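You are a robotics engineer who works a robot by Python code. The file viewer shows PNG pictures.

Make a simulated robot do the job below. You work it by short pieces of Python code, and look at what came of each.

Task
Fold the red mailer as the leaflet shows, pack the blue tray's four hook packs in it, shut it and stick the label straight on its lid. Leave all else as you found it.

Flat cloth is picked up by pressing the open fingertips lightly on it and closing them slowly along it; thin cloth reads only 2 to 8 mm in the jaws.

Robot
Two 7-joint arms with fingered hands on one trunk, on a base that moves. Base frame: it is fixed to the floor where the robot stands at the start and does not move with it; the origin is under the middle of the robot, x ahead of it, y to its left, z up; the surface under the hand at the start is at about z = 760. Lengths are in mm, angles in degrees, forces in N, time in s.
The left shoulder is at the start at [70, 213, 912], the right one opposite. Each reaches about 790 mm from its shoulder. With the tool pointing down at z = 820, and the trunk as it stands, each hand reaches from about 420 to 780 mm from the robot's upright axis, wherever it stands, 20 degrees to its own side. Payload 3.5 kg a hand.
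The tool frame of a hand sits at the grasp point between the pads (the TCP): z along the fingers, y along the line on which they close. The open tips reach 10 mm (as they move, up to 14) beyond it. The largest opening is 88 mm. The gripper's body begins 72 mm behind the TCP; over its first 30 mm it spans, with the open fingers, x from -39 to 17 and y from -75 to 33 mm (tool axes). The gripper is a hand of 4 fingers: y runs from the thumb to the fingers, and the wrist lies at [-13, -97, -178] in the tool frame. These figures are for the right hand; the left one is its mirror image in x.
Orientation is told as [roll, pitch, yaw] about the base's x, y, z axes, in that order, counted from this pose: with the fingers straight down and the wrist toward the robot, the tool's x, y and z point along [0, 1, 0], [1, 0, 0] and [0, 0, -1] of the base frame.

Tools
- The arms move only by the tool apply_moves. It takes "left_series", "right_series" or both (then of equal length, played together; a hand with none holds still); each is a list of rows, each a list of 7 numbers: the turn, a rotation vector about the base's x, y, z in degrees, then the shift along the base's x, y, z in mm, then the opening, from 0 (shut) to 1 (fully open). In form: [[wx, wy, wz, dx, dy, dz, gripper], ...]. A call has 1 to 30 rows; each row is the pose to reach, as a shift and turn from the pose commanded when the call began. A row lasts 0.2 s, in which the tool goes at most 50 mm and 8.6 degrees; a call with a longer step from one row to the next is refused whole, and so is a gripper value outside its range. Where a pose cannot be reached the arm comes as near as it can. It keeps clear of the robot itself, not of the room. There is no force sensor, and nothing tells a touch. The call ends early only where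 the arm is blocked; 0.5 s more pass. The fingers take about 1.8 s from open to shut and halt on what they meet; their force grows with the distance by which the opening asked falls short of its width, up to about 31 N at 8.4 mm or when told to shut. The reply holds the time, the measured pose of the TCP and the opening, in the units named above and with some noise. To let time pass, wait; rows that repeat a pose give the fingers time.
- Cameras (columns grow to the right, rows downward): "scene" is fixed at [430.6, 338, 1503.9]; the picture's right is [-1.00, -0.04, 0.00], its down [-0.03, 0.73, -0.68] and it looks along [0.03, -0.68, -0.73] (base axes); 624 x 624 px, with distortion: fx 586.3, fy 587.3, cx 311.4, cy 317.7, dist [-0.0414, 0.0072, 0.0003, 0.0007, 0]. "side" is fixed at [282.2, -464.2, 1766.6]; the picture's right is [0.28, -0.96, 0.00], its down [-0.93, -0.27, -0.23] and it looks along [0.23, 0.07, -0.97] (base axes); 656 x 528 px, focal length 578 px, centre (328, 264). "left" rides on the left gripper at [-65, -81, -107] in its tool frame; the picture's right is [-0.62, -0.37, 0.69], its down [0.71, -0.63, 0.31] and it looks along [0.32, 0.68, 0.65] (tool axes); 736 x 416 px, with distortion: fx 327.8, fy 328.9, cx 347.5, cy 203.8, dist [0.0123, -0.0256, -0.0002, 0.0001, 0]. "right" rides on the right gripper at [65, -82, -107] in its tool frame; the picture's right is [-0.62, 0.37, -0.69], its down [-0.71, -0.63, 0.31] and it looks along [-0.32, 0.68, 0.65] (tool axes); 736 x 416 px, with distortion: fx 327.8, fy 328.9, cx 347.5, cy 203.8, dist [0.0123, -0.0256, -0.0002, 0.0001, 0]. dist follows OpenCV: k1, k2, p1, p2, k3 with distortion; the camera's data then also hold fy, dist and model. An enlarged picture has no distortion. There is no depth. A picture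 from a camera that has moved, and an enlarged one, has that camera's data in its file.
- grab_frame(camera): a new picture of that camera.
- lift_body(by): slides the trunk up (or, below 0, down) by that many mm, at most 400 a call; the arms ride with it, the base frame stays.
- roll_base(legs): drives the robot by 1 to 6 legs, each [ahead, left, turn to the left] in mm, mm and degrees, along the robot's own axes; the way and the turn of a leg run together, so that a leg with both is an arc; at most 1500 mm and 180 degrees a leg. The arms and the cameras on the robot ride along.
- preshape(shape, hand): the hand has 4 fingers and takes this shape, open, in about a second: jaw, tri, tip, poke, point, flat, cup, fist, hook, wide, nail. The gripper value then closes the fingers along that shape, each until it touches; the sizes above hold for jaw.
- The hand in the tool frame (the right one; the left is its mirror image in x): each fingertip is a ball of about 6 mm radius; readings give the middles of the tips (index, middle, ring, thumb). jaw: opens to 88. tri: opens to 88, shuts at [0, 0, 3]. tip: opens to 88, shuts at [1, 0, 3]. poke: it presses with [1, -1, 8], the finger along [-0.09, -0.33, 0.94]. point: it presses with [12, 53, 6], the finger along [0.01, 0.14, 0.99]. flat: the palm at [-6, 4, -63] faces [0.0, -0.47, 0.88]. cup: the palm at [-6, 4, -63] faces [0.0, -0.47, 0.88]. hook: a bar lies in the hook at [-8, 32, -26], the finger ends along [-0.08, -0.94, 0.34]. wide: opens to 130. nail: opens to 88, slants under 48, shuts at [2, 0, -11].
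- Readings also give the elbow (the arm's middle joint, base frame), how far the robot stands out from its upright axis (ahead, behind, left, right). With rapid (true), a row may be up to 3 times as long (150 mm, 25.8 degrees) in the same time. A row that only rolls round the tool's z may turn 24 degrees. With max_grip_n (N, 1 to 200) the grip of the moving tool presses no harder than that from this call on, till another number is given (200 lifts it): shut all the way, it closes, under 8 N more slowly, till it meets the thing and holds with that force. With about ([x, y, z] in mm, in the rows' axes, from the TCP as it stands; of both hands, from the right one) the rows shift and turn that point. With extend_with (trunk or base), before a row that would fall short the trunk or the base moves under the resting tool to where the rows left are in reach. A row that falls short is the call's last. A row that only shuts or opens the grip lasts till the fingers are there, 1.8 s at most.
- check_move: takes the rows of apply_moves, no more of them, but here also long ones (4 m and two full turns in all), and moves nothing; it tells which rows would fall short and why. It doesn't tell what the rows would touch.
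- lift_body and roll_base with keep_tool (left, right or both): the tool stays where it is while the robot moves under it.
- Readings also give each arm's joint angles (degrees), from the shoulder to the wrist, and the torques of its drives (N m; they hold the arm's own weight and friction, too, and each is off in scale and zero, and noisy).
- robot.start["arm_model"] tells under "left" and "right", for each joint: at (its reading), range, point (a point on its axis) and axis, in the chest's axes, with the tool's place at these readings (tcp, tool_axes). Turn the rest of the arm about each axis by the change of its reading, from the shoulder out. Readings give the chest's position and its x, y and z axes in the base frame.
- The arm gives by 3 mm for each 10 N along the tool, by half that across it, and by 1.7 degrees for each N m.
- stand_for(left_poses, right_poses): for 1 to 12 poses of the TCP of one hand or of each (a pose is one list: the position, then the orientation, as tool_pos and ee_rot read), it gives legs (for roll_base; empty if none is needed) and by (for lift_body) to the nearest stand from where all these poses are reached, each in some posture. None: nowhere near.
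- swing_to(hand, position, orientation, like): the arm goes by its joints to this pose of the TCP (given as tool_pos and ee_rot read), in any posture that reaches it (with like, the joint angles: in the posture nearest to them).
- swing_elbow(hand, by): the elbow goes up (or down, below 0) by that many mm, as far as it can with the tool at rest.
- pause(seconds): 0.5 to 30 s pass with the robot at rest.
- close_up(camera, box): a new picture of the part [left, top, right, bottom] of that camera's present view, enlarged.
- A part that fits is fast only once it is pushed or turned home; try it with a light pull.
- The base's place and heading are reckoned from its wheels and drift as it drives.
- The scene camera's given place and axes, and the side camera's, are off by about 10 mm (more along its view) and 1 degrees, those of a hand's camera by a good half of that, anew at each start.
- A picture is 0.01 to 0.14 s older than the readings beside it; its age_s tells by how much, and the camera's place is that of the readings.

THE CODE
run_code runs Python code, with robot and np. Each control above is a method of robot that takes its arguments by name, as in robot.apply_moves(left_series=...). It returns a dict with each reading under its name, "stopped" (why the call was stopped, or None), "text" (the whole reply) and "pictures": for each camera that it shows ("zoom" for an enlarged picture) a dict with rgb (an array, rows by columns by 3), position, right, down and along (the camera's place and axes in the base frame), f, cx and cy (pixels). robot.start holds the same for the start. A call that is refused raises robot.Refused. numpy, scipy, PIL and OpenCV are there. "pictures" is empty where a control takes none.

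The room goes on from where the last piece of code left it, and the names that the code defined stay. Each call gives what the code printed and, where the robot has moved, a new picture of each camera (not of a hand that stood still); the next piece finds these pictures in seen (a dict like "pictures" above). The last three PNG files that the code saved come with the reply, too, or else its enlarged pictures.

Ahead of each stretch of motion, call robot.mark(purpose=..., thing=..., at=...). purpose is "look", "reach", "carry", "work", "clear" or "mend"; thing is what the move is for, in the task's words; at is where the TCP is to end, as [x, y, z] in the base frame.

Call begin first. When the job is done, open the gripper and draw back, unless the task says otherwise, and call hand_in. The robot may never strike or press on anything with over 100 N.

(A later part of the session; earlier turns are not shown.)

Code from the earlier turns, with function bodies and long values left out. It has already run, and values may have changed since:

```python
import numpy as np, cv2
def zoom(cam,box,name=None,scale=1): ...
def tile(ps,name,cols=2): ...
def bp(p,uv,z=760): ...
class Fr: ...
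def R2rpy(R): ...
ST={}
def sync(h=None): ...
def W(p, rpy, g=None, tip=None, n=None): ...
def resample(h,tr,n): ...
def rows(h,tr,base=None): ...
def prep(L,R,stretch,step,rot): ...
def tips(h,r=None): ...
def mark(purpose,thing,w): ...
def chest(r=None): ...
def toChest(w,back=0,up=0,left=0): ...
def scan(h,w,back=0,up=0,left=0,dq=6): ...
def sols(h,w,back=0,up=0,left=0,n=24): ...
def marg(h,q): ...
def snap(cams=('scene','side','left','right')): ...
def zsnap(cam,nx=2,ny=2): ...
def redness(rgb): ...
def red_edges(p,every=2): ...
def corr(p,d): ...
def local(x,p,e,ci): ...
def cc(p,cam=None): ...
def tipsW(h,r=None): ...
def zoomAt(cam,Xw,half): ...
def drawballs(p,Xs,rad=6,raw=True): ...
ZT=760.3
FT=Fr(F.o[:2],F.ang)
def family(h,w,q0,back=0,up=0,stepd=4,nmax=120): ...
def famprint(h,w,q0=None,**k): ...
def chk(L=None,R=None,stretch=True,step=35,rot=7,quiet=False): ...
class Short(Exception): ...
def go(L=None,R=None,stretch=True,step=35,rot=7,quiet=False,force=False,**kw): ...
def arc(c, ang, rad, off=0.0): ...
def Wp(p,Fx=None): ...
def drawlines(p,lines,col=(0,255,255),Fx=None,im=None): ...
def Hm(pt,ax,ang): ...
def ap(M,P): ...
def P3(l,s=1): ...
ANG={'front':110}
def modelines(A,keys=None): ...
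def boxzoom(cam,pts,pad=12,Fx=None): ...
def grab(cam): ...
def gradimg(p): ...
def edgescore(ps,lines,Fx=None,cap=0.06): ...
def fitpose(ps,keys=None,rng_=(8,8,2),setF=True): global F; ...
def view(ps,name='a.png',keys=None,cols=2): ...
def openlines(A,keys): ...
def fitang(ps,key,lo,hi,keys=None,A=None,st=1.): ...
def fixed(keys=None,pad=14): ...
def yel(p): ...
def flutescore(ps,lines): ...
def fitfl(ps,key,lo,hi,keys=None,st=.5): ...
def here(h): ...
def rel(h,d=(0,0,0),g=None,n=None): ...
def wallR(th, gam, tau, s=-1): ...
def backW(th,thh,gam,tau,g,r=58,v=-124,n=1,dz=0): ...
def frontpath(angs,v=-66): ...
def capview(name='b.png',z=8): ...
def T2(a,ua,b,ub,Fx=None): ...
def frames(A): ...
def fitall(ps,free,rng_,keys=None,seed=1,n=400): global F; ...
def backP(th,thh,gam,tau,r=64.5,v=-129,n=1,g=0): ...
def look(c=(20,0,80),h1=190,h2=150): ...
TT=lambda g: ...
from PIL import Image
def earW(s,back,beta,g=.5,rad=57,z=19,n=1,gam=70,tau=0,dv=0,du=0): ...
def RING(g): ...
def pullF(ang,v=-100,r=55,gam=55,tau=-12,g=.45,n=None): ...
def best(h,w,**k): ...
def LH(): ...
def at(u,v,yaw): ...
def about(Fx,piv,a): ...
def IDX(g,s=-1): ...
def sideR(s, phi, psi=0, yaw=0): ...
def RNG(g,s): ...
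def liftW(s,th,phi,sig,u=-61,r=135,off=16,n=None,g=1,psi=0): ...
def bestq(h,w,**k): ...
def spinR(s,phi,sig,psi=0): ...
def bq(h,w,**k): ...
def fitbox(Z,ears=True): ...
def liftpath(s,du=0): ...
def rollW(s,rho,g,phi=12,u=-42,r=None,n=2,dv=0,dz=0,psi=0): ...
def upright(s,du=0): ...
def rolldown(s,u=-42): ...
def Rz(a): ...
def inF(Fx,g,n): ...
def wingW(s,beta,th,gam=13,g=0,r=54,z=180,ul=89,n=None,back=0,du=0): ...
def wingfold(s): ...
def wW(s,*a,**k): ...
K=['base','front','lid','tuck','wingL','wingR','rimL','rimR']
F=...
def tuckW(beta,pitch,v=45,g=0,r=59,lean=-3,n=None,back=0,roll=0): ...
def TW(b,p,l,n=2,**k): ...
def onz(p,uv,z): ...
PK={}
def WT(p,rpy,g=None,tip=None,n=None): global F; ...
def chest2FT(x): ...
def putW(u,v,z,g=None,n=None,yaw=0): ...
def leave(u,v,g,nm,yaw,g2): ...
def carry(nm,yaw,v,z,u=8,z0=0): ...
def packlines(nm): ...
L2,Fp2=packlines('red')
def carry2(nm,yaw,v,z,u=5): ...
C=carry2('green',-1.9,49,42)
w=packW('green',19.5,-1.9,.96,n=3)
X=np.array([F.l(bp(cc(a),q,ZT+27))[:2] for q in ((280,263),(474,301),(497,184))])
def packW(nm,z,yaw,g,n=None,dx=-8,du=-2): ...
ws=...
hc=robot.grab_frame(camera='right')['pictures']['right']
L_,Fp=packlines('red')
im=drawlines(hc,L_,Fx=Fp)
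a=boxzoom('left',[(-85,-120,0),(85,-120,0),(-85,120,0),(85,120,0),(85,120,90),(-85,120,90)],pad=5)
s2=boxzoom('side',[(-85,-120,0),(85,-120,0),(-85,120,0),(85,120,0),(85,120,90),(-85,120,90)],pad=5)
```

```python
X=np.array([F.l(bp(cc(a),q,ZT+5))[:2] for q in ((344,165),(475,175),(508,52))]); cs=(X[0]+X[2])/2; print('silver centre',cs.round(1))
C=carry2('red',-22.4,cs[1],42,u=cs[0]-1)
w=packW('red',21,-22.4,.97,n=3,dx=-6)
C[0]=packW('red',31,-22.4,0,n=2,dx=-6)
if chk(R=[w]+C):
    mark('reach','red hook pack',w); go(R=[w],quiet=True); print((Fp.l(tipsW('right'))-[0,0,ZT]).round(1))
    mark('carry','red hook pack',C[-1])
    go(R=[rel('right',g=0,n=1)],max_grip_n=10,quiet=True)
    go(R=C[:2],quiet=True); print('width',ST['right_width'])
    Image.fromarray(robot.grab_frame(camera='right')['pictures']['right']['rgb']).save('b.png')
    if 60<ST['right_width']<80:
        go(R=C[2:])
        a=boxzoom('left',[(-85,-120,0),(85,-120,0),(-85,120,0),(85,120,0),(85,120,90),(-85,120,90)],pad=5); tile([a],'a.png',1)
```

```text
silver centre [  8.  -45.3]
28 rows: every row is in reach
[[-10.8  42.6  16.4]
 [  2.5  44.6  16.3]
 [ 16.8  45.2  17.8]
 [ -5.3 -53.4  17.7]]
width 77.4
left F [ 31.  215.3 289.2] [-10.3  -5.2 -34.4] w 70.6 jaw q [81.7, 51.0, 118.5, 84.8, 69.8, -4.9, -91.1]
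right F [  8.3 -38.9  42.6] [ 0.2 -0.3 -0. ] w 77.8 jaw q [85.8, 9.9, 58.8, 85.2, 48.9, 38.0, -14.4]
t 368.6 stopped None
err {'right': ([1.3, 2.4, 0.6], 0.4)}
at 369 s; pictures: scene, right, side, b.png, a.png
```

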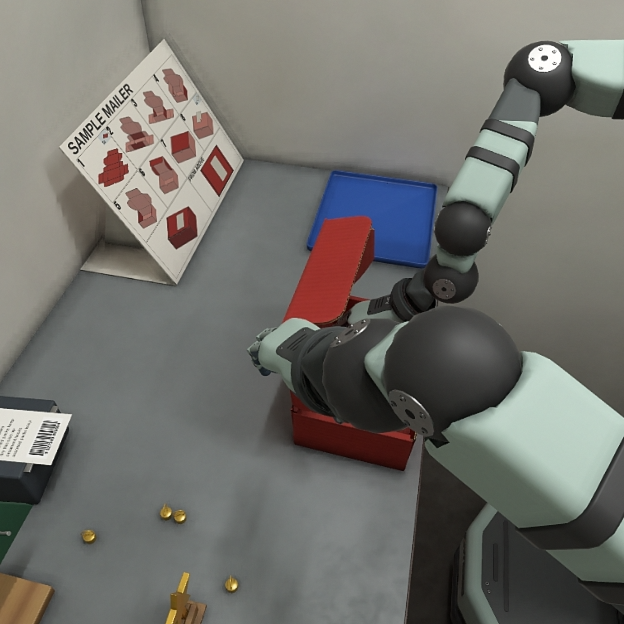

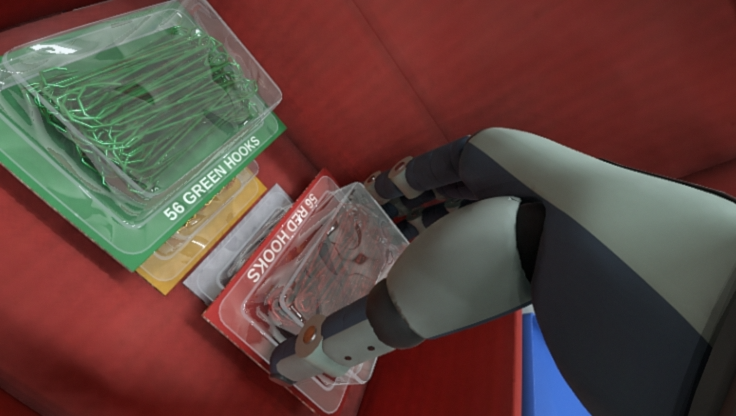

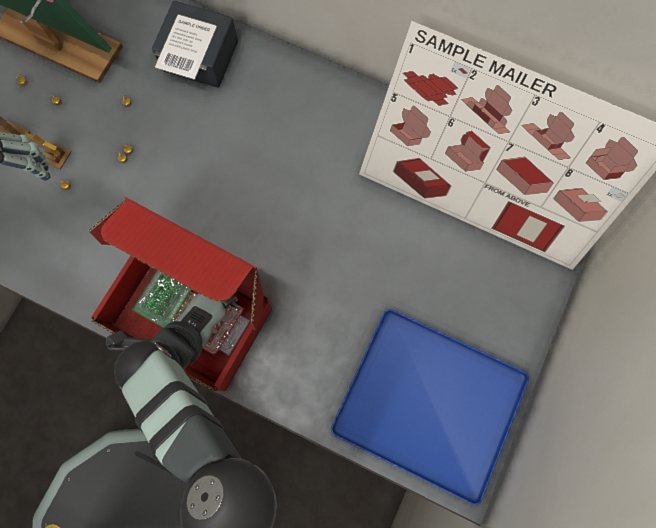

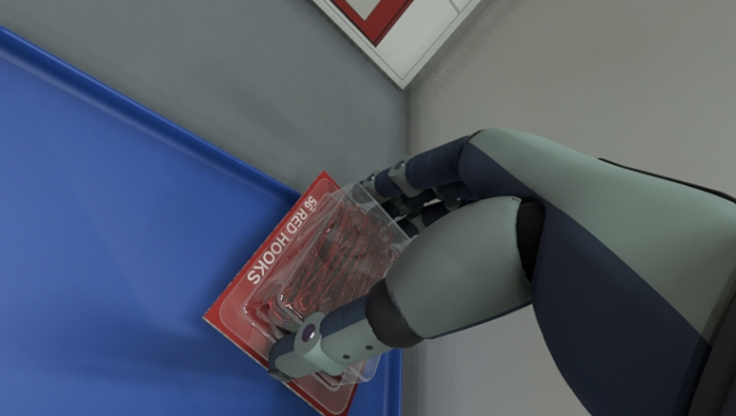

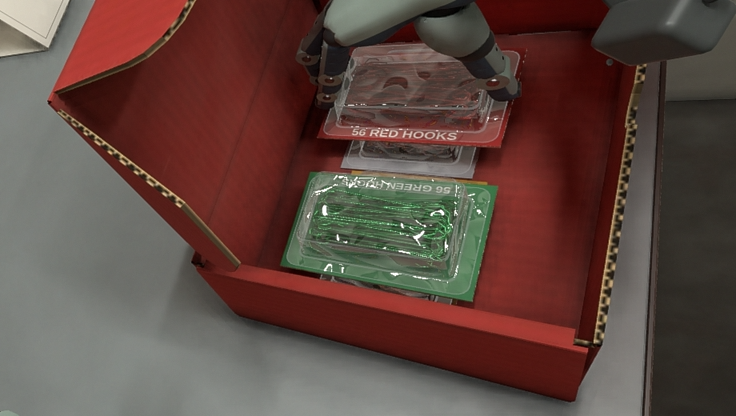

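```python
HG=np.array([83.6,79.9])
def lp(al,a,d,w):
    t=np.radians(al); return np.array([HG[0]-a*np.cos(t)-d*np.sin(t),w,HG[1]+a*np.sin(t)-d*np.cos(t)])
def pose2(s,Pth,Pix,zh,n=None,off=(0,0,0)):
    Pth,Pix,zh=[np.array(x,float) for x in (Pth,Pix,zh)]
    L=np.linalg.norm(Pix-Pth); Y=np.sqrt(L*L-26); g=float(np.clip((Y-12.5)/88,0,1))
    def fr(e,z):
        e=e/np.linalg.norm(e); z=z-e*(z@e); z/=np.linalg.norm(z); return np.array([np.cross(e,z),e,z]).T
    th=np.array(TT(g),float); ix=np.array(IDX(g,s),float)
    R=fr(Pix-Pth,zh)@fr(ix-th,np.array([0,0,1.])).T
    return W(Pth+off,R,g,tip=th,n=n)
def gripL(s,al,wt=109,di=-9,at_=121,ai=121,dt=35,wi=70,lag=0,n=None,out=.12,up=0):
    t=np.radians(al+lag); zh=np.array([np.cos(t),-s*out,-np.sin(t)])
    return pose2(s,lp(al,at_+up,dt,s*wt),lp(al,ai+up,di,s*wi),zh,n)
def closepath(s):
    return [gripL(s,al,n=3) for al in (86,78,70,62,55)]+[gripL(s,48,wt=113,at_=126,dt=32,lag=4,n=2),gripL(s,41,wt=120,at_=131,dt=28,lag=10,n=2)]
APP={s:[gripL(s,95,wt=144,di=-21,dt=38,up=55),gripL(s,95,wt=144,di=-21,dt=38,n=3),gripL(s,94,n=5)] for s in (1,-1)}
Rw=[rel('right',(0,0,-.5),g=1,n=3),putW(0,-48,85,1,n=2),W((-40,-80,118),(0,0,0),1,n=2),W((-45,-165,215),(4,0,20),.95),W((45,-150,278),(6,0,45),.92)]+APP[-1]
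Lw=APP[1]
for s in (1,-1):
    for w in APP[s]+closepath(s)[-3:]: print(s,(F.l(w['p'])-[0,0,ZT]).round(0),np.round(R2rpy(F.R.T@w['R'])),round(w['g'],2),bq('left' if s>0 else 'right',w))
chk(R=Rw+closepath(-1)); chk(L=Lw+closepath(1))
```

```text
1 [ 93. 109. 258.] [ -8.   3. -48.] 0.93  43
1 [ 88. 109. 203.] [ -8.   3. -48.] 0.93  43
1 [ 81.  92. 204.] [ -8.   3. -37.] 0.52  46
1 [  4.  92. 174.] [ 18. -28. -42.] 0.52  29
1 [ -7.  93. 167.] [ 22. -26. -47.] 0.53  28
1 [-17.  97. 159.] [ 26. -23. -54.] 0.57  27
-1 [  93. -109.  258.] [ 8.  3. 48.] 0.93  41
-1 [  88. -109.  203.] [ 8.  3. 48.] 0.93  41
-1 [ 81. -92. 204.] [ 8.  3. 37.] 0.52  40
-1 [  4. -92. 174.] [-18. -28.  42.] 0.52  25
-1 [ -7. -93. 167.] [-22. -26.  47.] 0.53  24
-1 [-17. -97. 159.] [-26. -23.  54.] 0.57  24
44 rows: every row is in reach
31 rows: every row is in reach
at 369 s; pictures: scene, side
```

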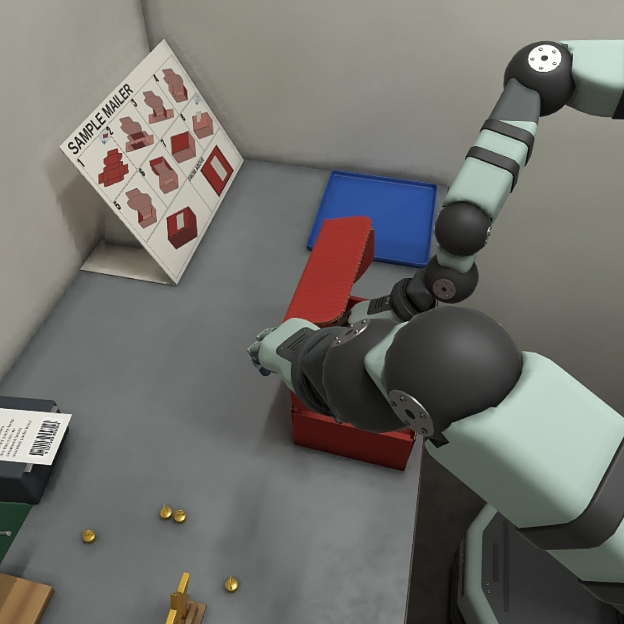

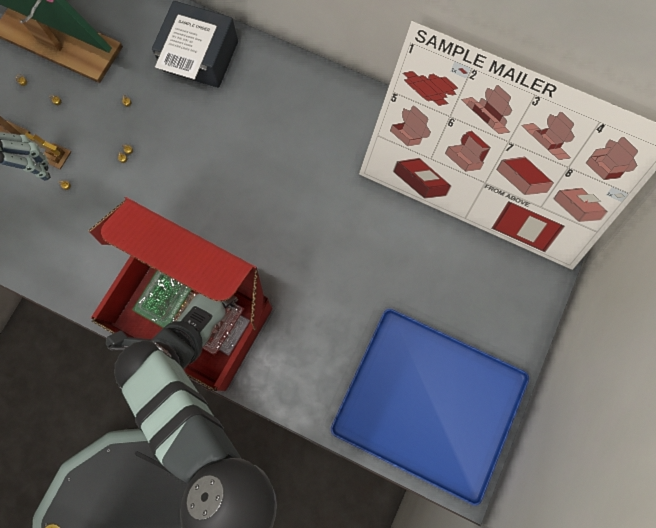

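```python
mark('clear','red hook pack',Rw[2]); go(R=Rw[:3],max_grip_n=200,quiet=True)
mark('reach','red mailer lid',Rw[5]); go(R=Rw[3:5])
a=boxzoom('left',[(-85,-120,0),(85,-120,0),(-85,120,0),(85,120,0),(85,120,90),(-85,120,90)],pad=5)
Zs=[zoomAt('side',Wp((20,0,100)),130),boxzoom('left',[(-85,-120,0),(85,-120,0),(-85,120,0),(85,120,0),(100,0,240)],pad=5)]
fitall(Zs,['u','v','yaw','lid','tuck'],[3,3,1.5,2,3],K,n=200); fitall(Zs,['wingL','wingR'],[4,4],['wingL','wingR'],n=80)
tile([a]+[drawlines(p,modelines(ANG,K)) for p in Zs],'a.png')
```

```text
left F [ 33.8 214.2 289.9] [-10.3  -5.  -34.4] w 70.6 jaw q [82.4, 50.8, 118.6, 84.7, 70.5, -5.1, -90.9]
right F [  46.  -148.   275.8] [ 6.4  0.1 45. ] w 81.9 jaw q [113.0, 43.4, 67.2, 90.5, 44.1, -16.5, -74.0]
t 374.2 stopped None
err {'right': ([1.0, 2.0, -2.2], 0.4)}
{'lid': np.float64(-2.3), 'tuck': np.float64(76.8)} score 1616 table frame [-57.2   2.3] -3.54
{'wingL': np.float64(65.9), 'wingR': np.float64(65.7)} score 226 table frame [-57.2   2.3] -3.54
at 374 s; pictures: scene, right, side, a.png
```

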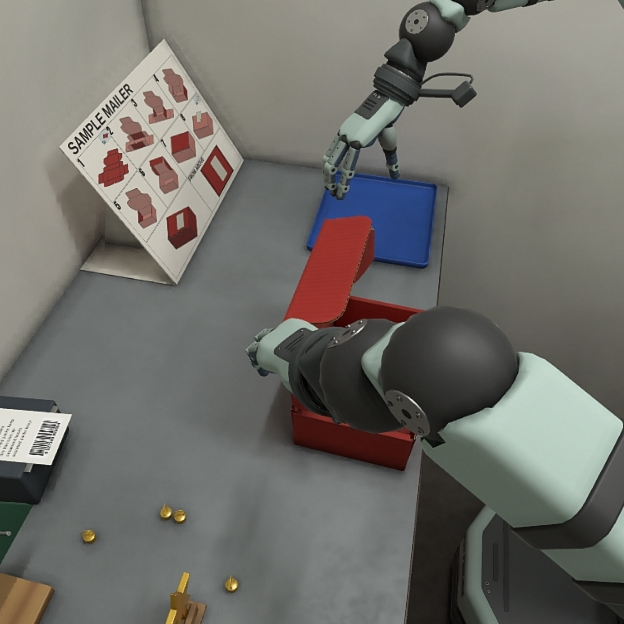

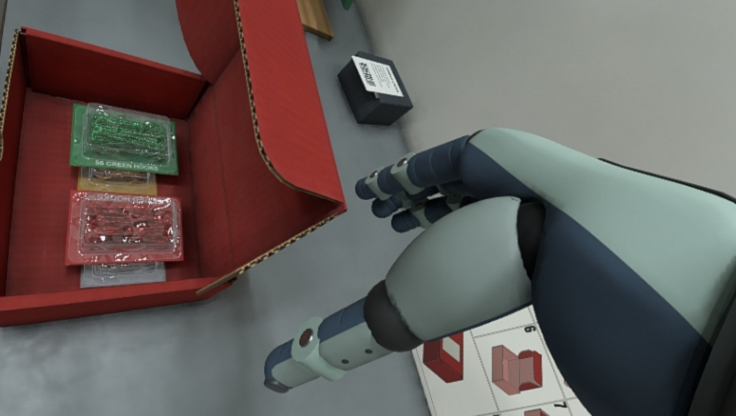

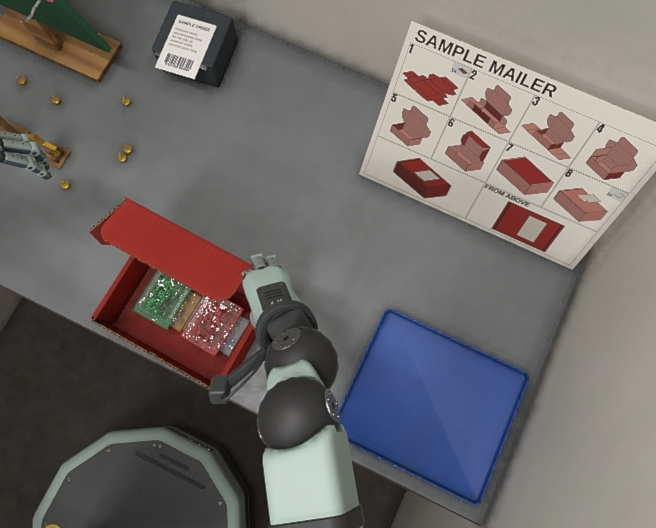

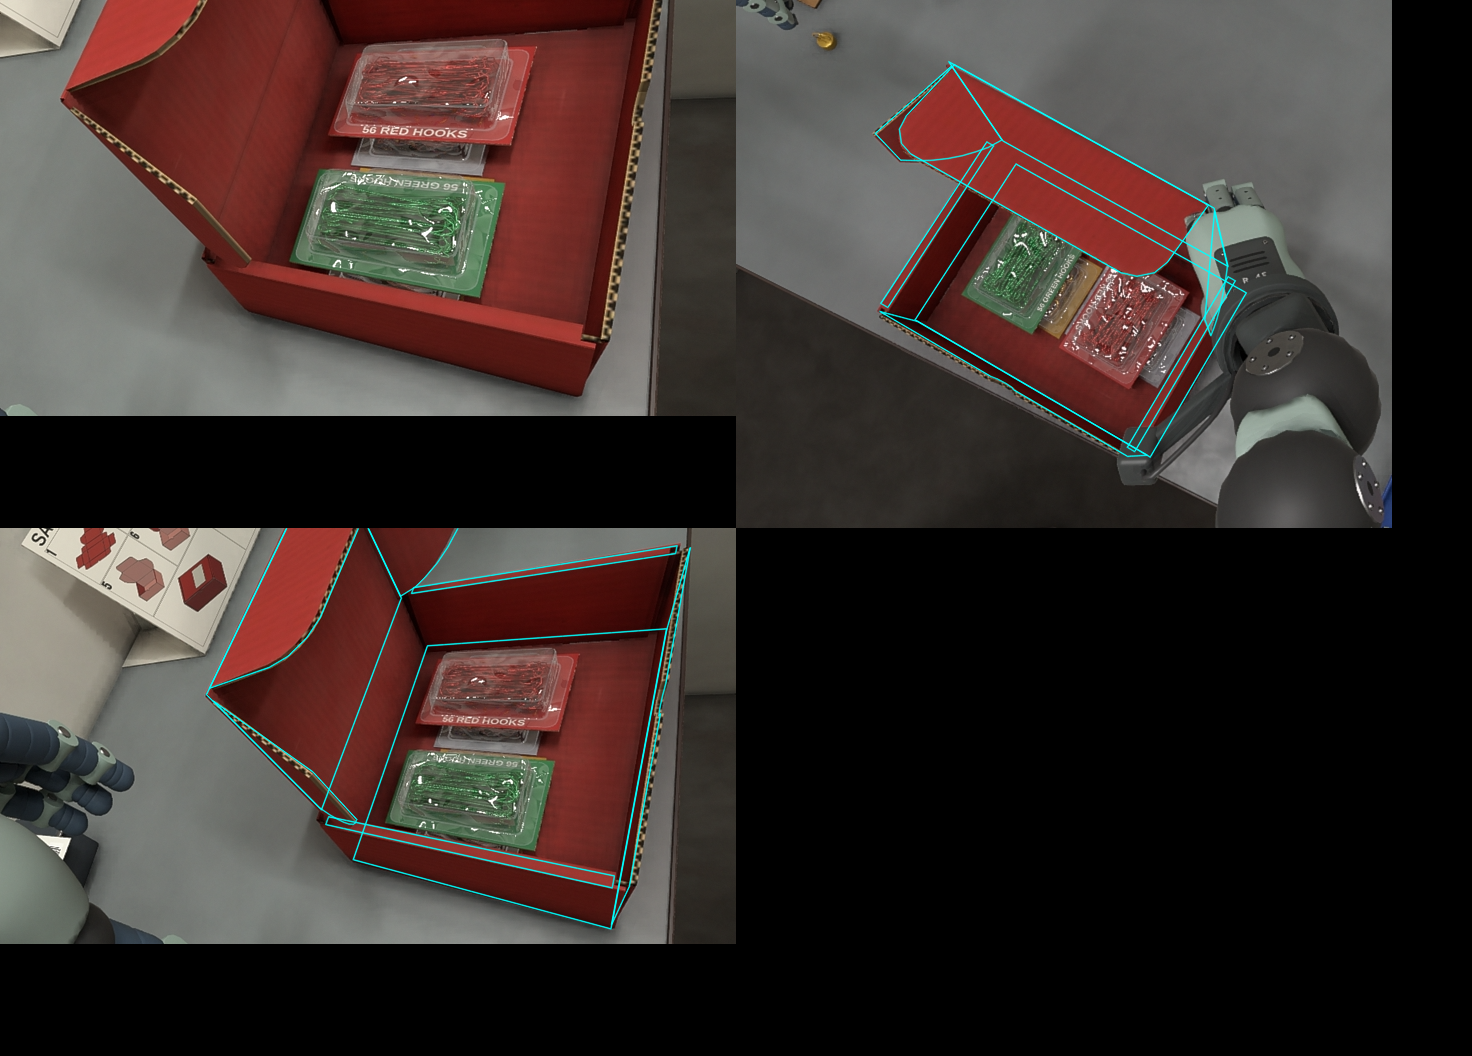

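```python
F=at(-58,2.3,-2.8)
APP={s:[gripL(s,95,wt=144,di=-21,dt=38,up=58,n=5),gripL(s,95,wt=144,di=-21,dt=38,n=3)] for s in (1,-1)}
mark('reach','red mailer lid',APP[-1][-1]); go(L=APP[1],R=APP[-1],quiet=True)
A={s:[gripL(s,94,wt=124,di=-11,dt=36,n=3),gripL(s,93,wt=109,n=3)] for s in (1,-1)}
mark('work','red mailer lid wings',A[-1][-1]); go(L=A[1],R=A[-1])
print(tips('left').round(1),tips('right').round(1))
Z=look(c=(30,0,140),h1=150,h2=120); H=[robot.grab_frame(camera=c)['pictures'][c] for c in ('left','right')]
for p,c in zip(H,('left','right')): p['cam']=c
ANG.update(wingL=92,wingR=92,lid=0)
fitall(Z+H,['u','v','yaw','lid'],[3,3,1.5,3],['base','front','rimL','rimR','lid','tuck'],n=150); fitall(Z+H,['wingL','wingR'],[8,8],['wingL','wingR'],n=120)
view(Z+H,keys=K)
```

```text
left F [ 78.4  94.8 204.4] [ -7.1   2.  -36.4] w 41.8 jaw q [83.7, 27.6, 103.1, 68.7, 62.1, 2.9, -89.2]
right F [ 77.6 -89.7 202.1] [ 7.4  2.  36.6] w 45.6 jaw q [101.7, 30.5, 68.2, 80.5, 40.1, -6.8, -65.6]
t 378.6 stopped None
err {'left': ([-0.5, 3.3, 0.8], 0.3), 'right': ([-1.3, 1.8, -1.5], 0.4)}
[[ 95.5  75.1 201.8]
 [107.5  84.9 199.8]
 [113.9  96.7 201.1]
 [ 59.1 109.7 202.6]] [[  96.3  -69.1  198.5]
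 [ 105.6  -79.3  196.9]
 [ 113.6  -91.4  198.7]
 [  54.7 -108.4  198.7]]
{'lid': np.float64(0.1)} score 1574 table frame [-67.5  -1.7] -0.7
{'wingL': np.float64(84.5), 'wingR': np.float64(101.8)} score 334 table frame [-67.5  -1.7] -0.7
at 380 s; pictures: scene, right, left, side, a.png
```

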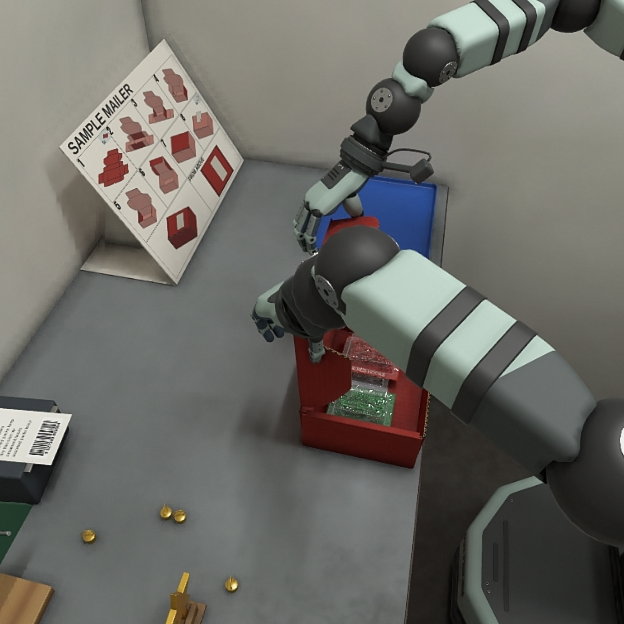

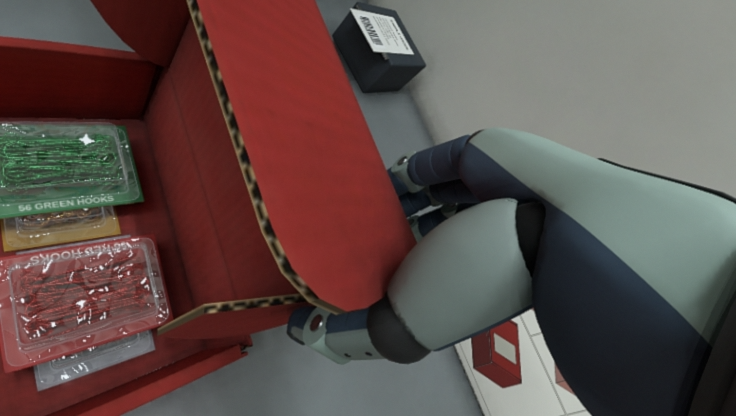

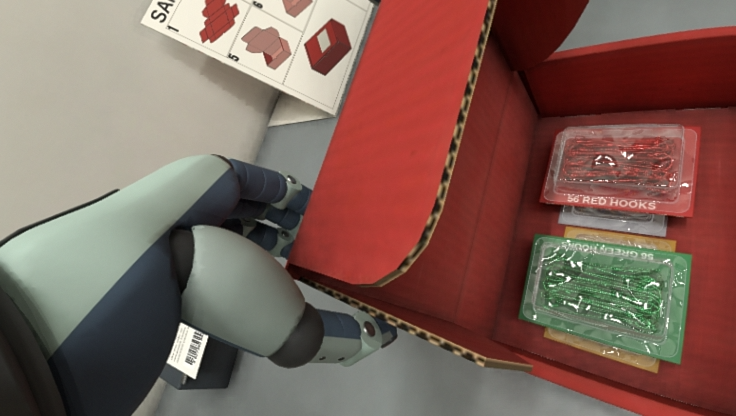

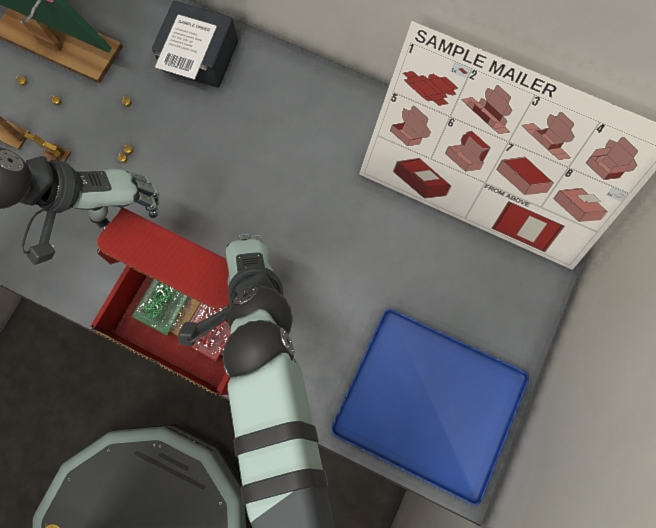

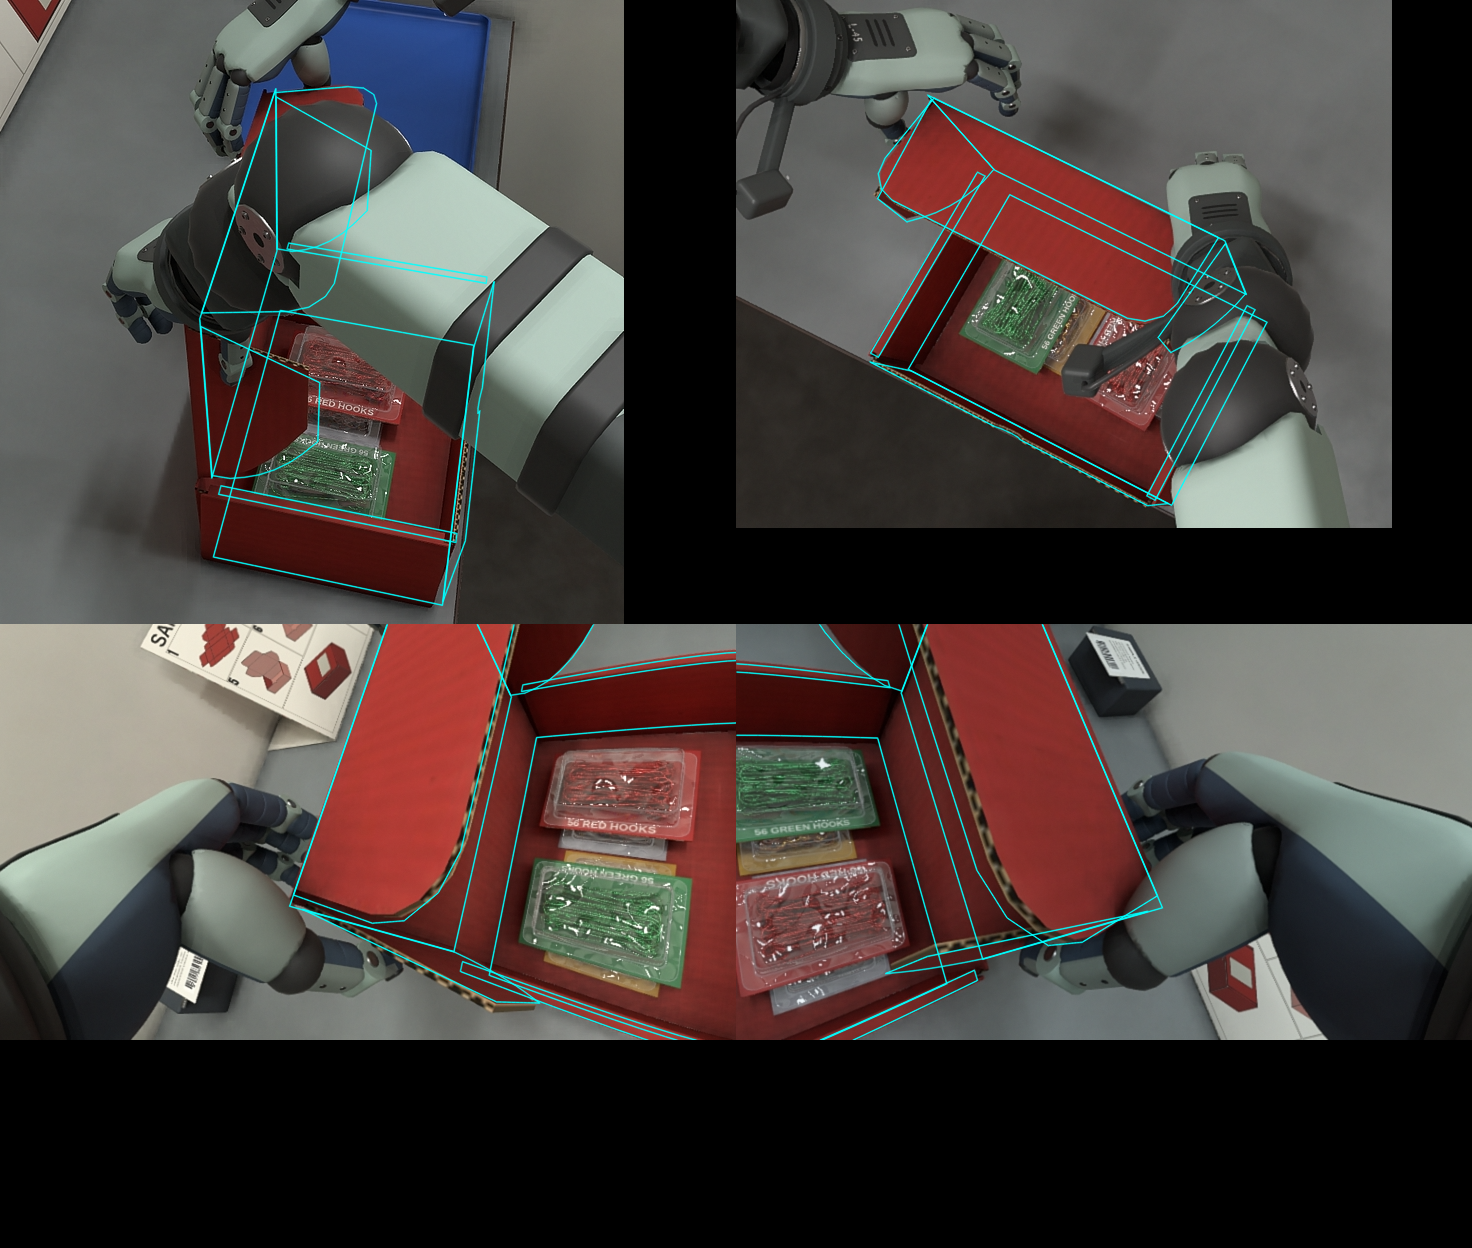

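```python
Fk=F; Ak=dict(ANG); res=[]
for u0,v0,y0 in ((-62,3,-2),(-64,0,-3),(-61,6,0),(-65,3,-1)):
    F=at(u0,v0,y0); ANG.update(Ak); ANG.update(pitch=0,roll=0,dz=0,wingL=80,wingR=103)
    fitall(Z+H,['u','v','yaw','lid','pitch','roll','dz'],[3,3,1.5,3,1.5,1.5,2],['base','front','rimL','rimR','lid','tuck','sideL'],n=300,seed=int(u0*v0)%97)
    res.append((edgescore(Z+H,modelines(ANG,['base','front','rimL','rimR','lid','tuck','sideL']),F),F,dict(ANG)))
_,F,A_=max(res,key=lambda r:r[0]); ANG.update(A_)
fitall(Z+H,['wingL','wingR'],[6,6],['wingL','wingR'],n=120)
view(Z+H,keys=K+['sideL'])
```

```text
{'lid': np.float64(0.9), 'pitch': np.float64(-1.3), 'roll': np.float64(-1.2), 'dz': np.float64(-0.9)} score 1680 table frame [-65.6   3.8] -1.94
{'lid': np.float64(0.4), 'pitch': np.float64(0.8), 'roll': np.float64(0.6), 'dz': np.float64(-2.0)} score 1815 table frame [-64.2   0.2] -1.76
{'lid': np.float64(2.9), 'pitch': np.float64(-1.0), 'roll': np.float64(1.4), 'dz': np.float64(1.2)} score 1651 table frame [-64.5   5.5] -1.62
{'lid': np.float64(-0.3), 'pitch': np.float64(1.0), 'roll': np.float64(-1.1), 'dz': np.float64(-1.1)} score 1708 table frame [-64.   4.] -1.27
{'wingL': np.float64(83.9), 'wingR': np.float64(95.1)} score 351 table frame [-64.2   0.2] -1.76
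at 380 s; pictures: a.png
```

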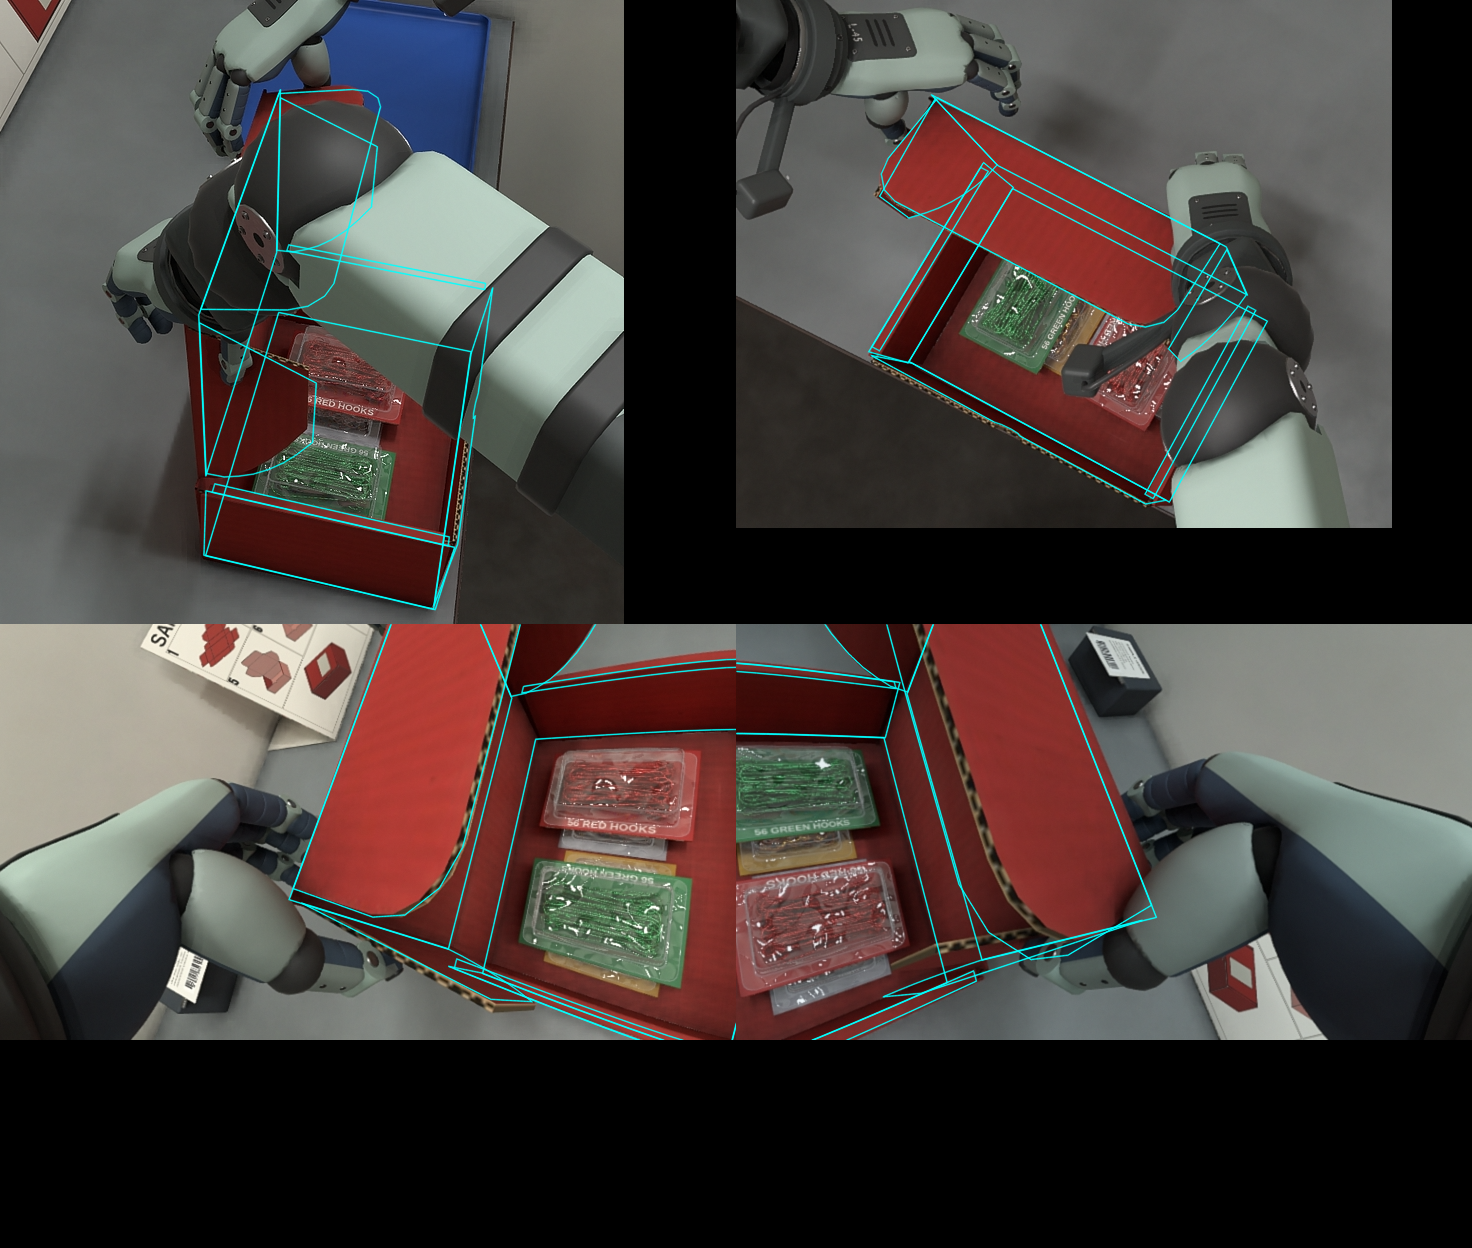

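```python
F=at(-58,2.3,-2.8); ANG.update(pitch=0,roll=0,dz=0)
print('left wall foot',[F.l(bp(cc(Z[0]),q,ZT+0.5))[:2].round(1).tolist() for q in ((201,558),(434,606))])
print('wingL tip',T2(Z[0],(308,367),Z[1],(140,190)),'front-left top',T2(Z[0],(452,543),Z[1],(135,360)))
print('tuck crease L (z=234)',F.l(bp(cc(Z[1]),(195,96),ZT+234))[:2].round(1),'R',F.l(bp(cc(Z[0]),(265,92),ZT+234))[:2].round(1))
a=boxzoom('scene',[(-90,125,0),(90,125,0),(-90,100,85),(100,100,240)],pad=4); b=boxzoom('side',[(-90,125,0),(90,125,0),(-90,100,85),(100,100,240),(10,130,200)],pad=4)
c1=zoom('left',[270,230,600,416]); c1['cam']='left'; c2=zoom('right',[90,230,420,416]); c2['cam']='right'
tile([a,b,c1,c2],'a.png')
```

```text
left wall foot [[73.5, 120.0], [-88.0, 113.2]]
wingL tip (array([ 12.2, 109.2, 215.8]), array([1.7, 1.7])) front-left top (array([-91.5, 109.4,  75.3]), array([3.1, 3.1]))
tuck crease L (z=234) [ 78.5 103.8] R [  91.7 -102.6]
at 381 s; pictures: a.png
```

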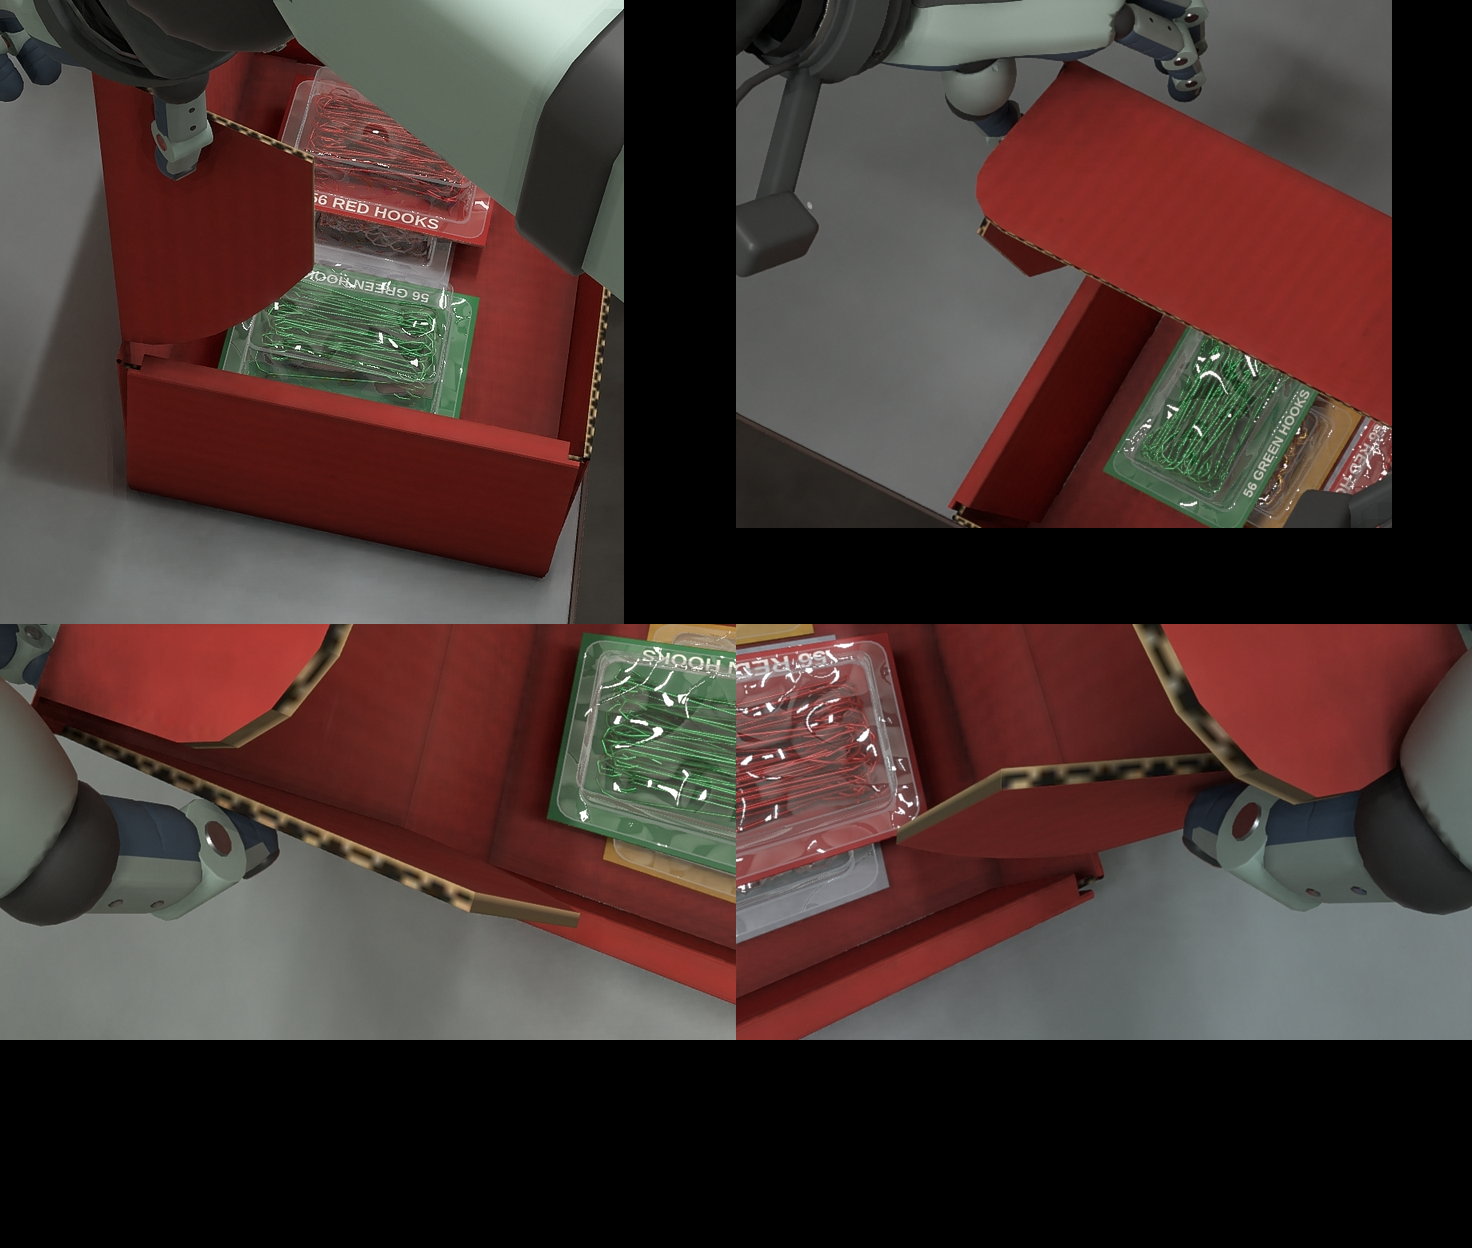

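```python
F=at(-60.5,-1,-0.4); ANG.update(lid=1.5,wingL=82,wingR=102,tuck=76)
fitall([a,b]+Z,['u','v','yaw','lid'],[1,1,.5,2],['base','front','rimL','lid','tuck','sideL'],n=100)
fitall([a,b],['wingL'],[5],['wingL'],n=60)
tile([drawlines(p,modelines(ANG,K),im=drawballs(p,np.vstack([tipsW('left'),tipsW('right')]))) for p in (a,b,Z[0],Z[1])],'a.png')
print(tips('left').round(1),tips('right').round(1))
```

```text
{'lid': np.float64(2.4)} score 1472 table frame [-60.8  -1.4] -0.73
{'wingL': np.float64(89.1)} score 85 table frame [-60.8  -1.4] -0.73
[[100.9  75.3 201.8]
 [113.3  84.8 199.8]
 [120.1  96.3 201.1]
 [ 65.8 111.3 202.6]] [[  96.5  -68.8  198.5]
 [ 105.5  -79.3  196.9]
 [ 113.   -91.6  198.7]
 [  53.5 -106.6  198.7]]
at 381 s; pictures: a.png
```

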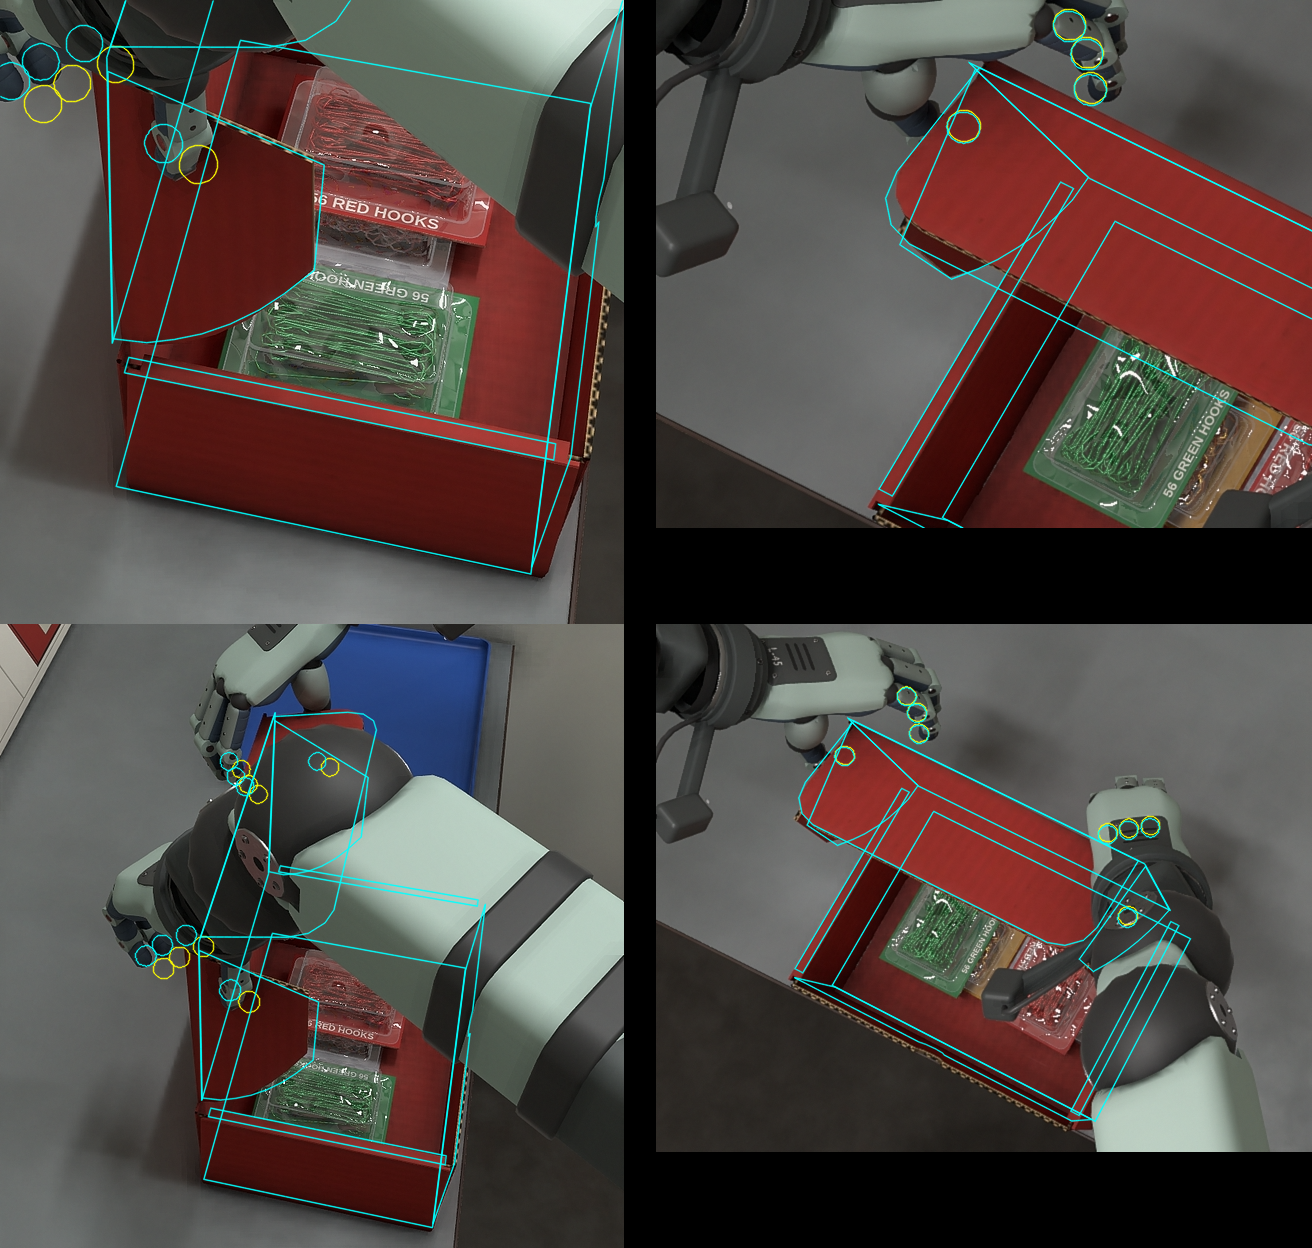

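```python
F=at(-64.5,-1,-0.5); ANG.update(lid=0)
GP=dict(at_=117,ai=121,out=.3)
WT_={1:103.5,-1:106.5}
A={s:[gripL(s,93,wt=136,di=-13,dt=36,n=3,**GP),gripL(s,93,wt=138,di=-11,dt=44,n=1,**GP),gripL(s,93,wt=120,di=-10,dt=42,n=2,**GP),gripL(s,92,wt=WT_[s],di=-9,dt=41,n=2,**GP)] for s in (1,-1)}
mark('mend','red mailer lid wings',A[-1][-1]); go(L=A[1],R=A[-1])
print(tips('left').round(1),tips('right').round(1))
def wingviews():
    a=boxzoom('scene',[(-90,125,0),(90,125,0),(-90,100,85),(100,100,240)],pad=4); b=boxzoom('side',[(-90,125,0),(90,125,0),(-90,-110,85),(100,100,240),(10,130,200)],pad=4)
    c1=zoom('left',[270,200,652,416]); c1['cam']='left'; c2=zoom('right',[40,200,422,416]); c2['cam']='right'
    return [a,b,c1,c2]
V=wingviews(); ANG.update(wingL=94,wingR=98,lid=1)
tile([drawlines(p,modelines(ANG,K)) for p in V[:2]]+V[2:],'a.png')
```

```text
left F [ 72.1  91.8 202.3] [-15.5  -1.5 -28.4] w 25.4 jaw q [76.2, 34.2, 110.2, 80.2, 58.4, 8.6, -76.8]
right F [ 73.9 -90.1 199.9] [15.2 -1.7 31.7] w 35.9 jaw q [97.6, 36.5, 71.7, 83.6, 35.3, -7.4, -63.6]
t 382.6 stopped None
err {'left': ([-1.3, 2.5, 1.1], 0.7), 'right': ([0.4, 0.6, -1.3], 0.5)}
[[ 85.8  78.6 201.3]
 [ 90.2  91.7 198.1]
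 [105.2  97.6 196.3]
 [ 61.2  98.3 201. ]] [[ 93.1 -72.8 198.9]
 [101.7 -83.  195. ]
 [111.8 -92.3 195. ]
 [ 57.3 -99.6 197.1]]
at 384 s; pictures: scene, right, left, side, a.png
```

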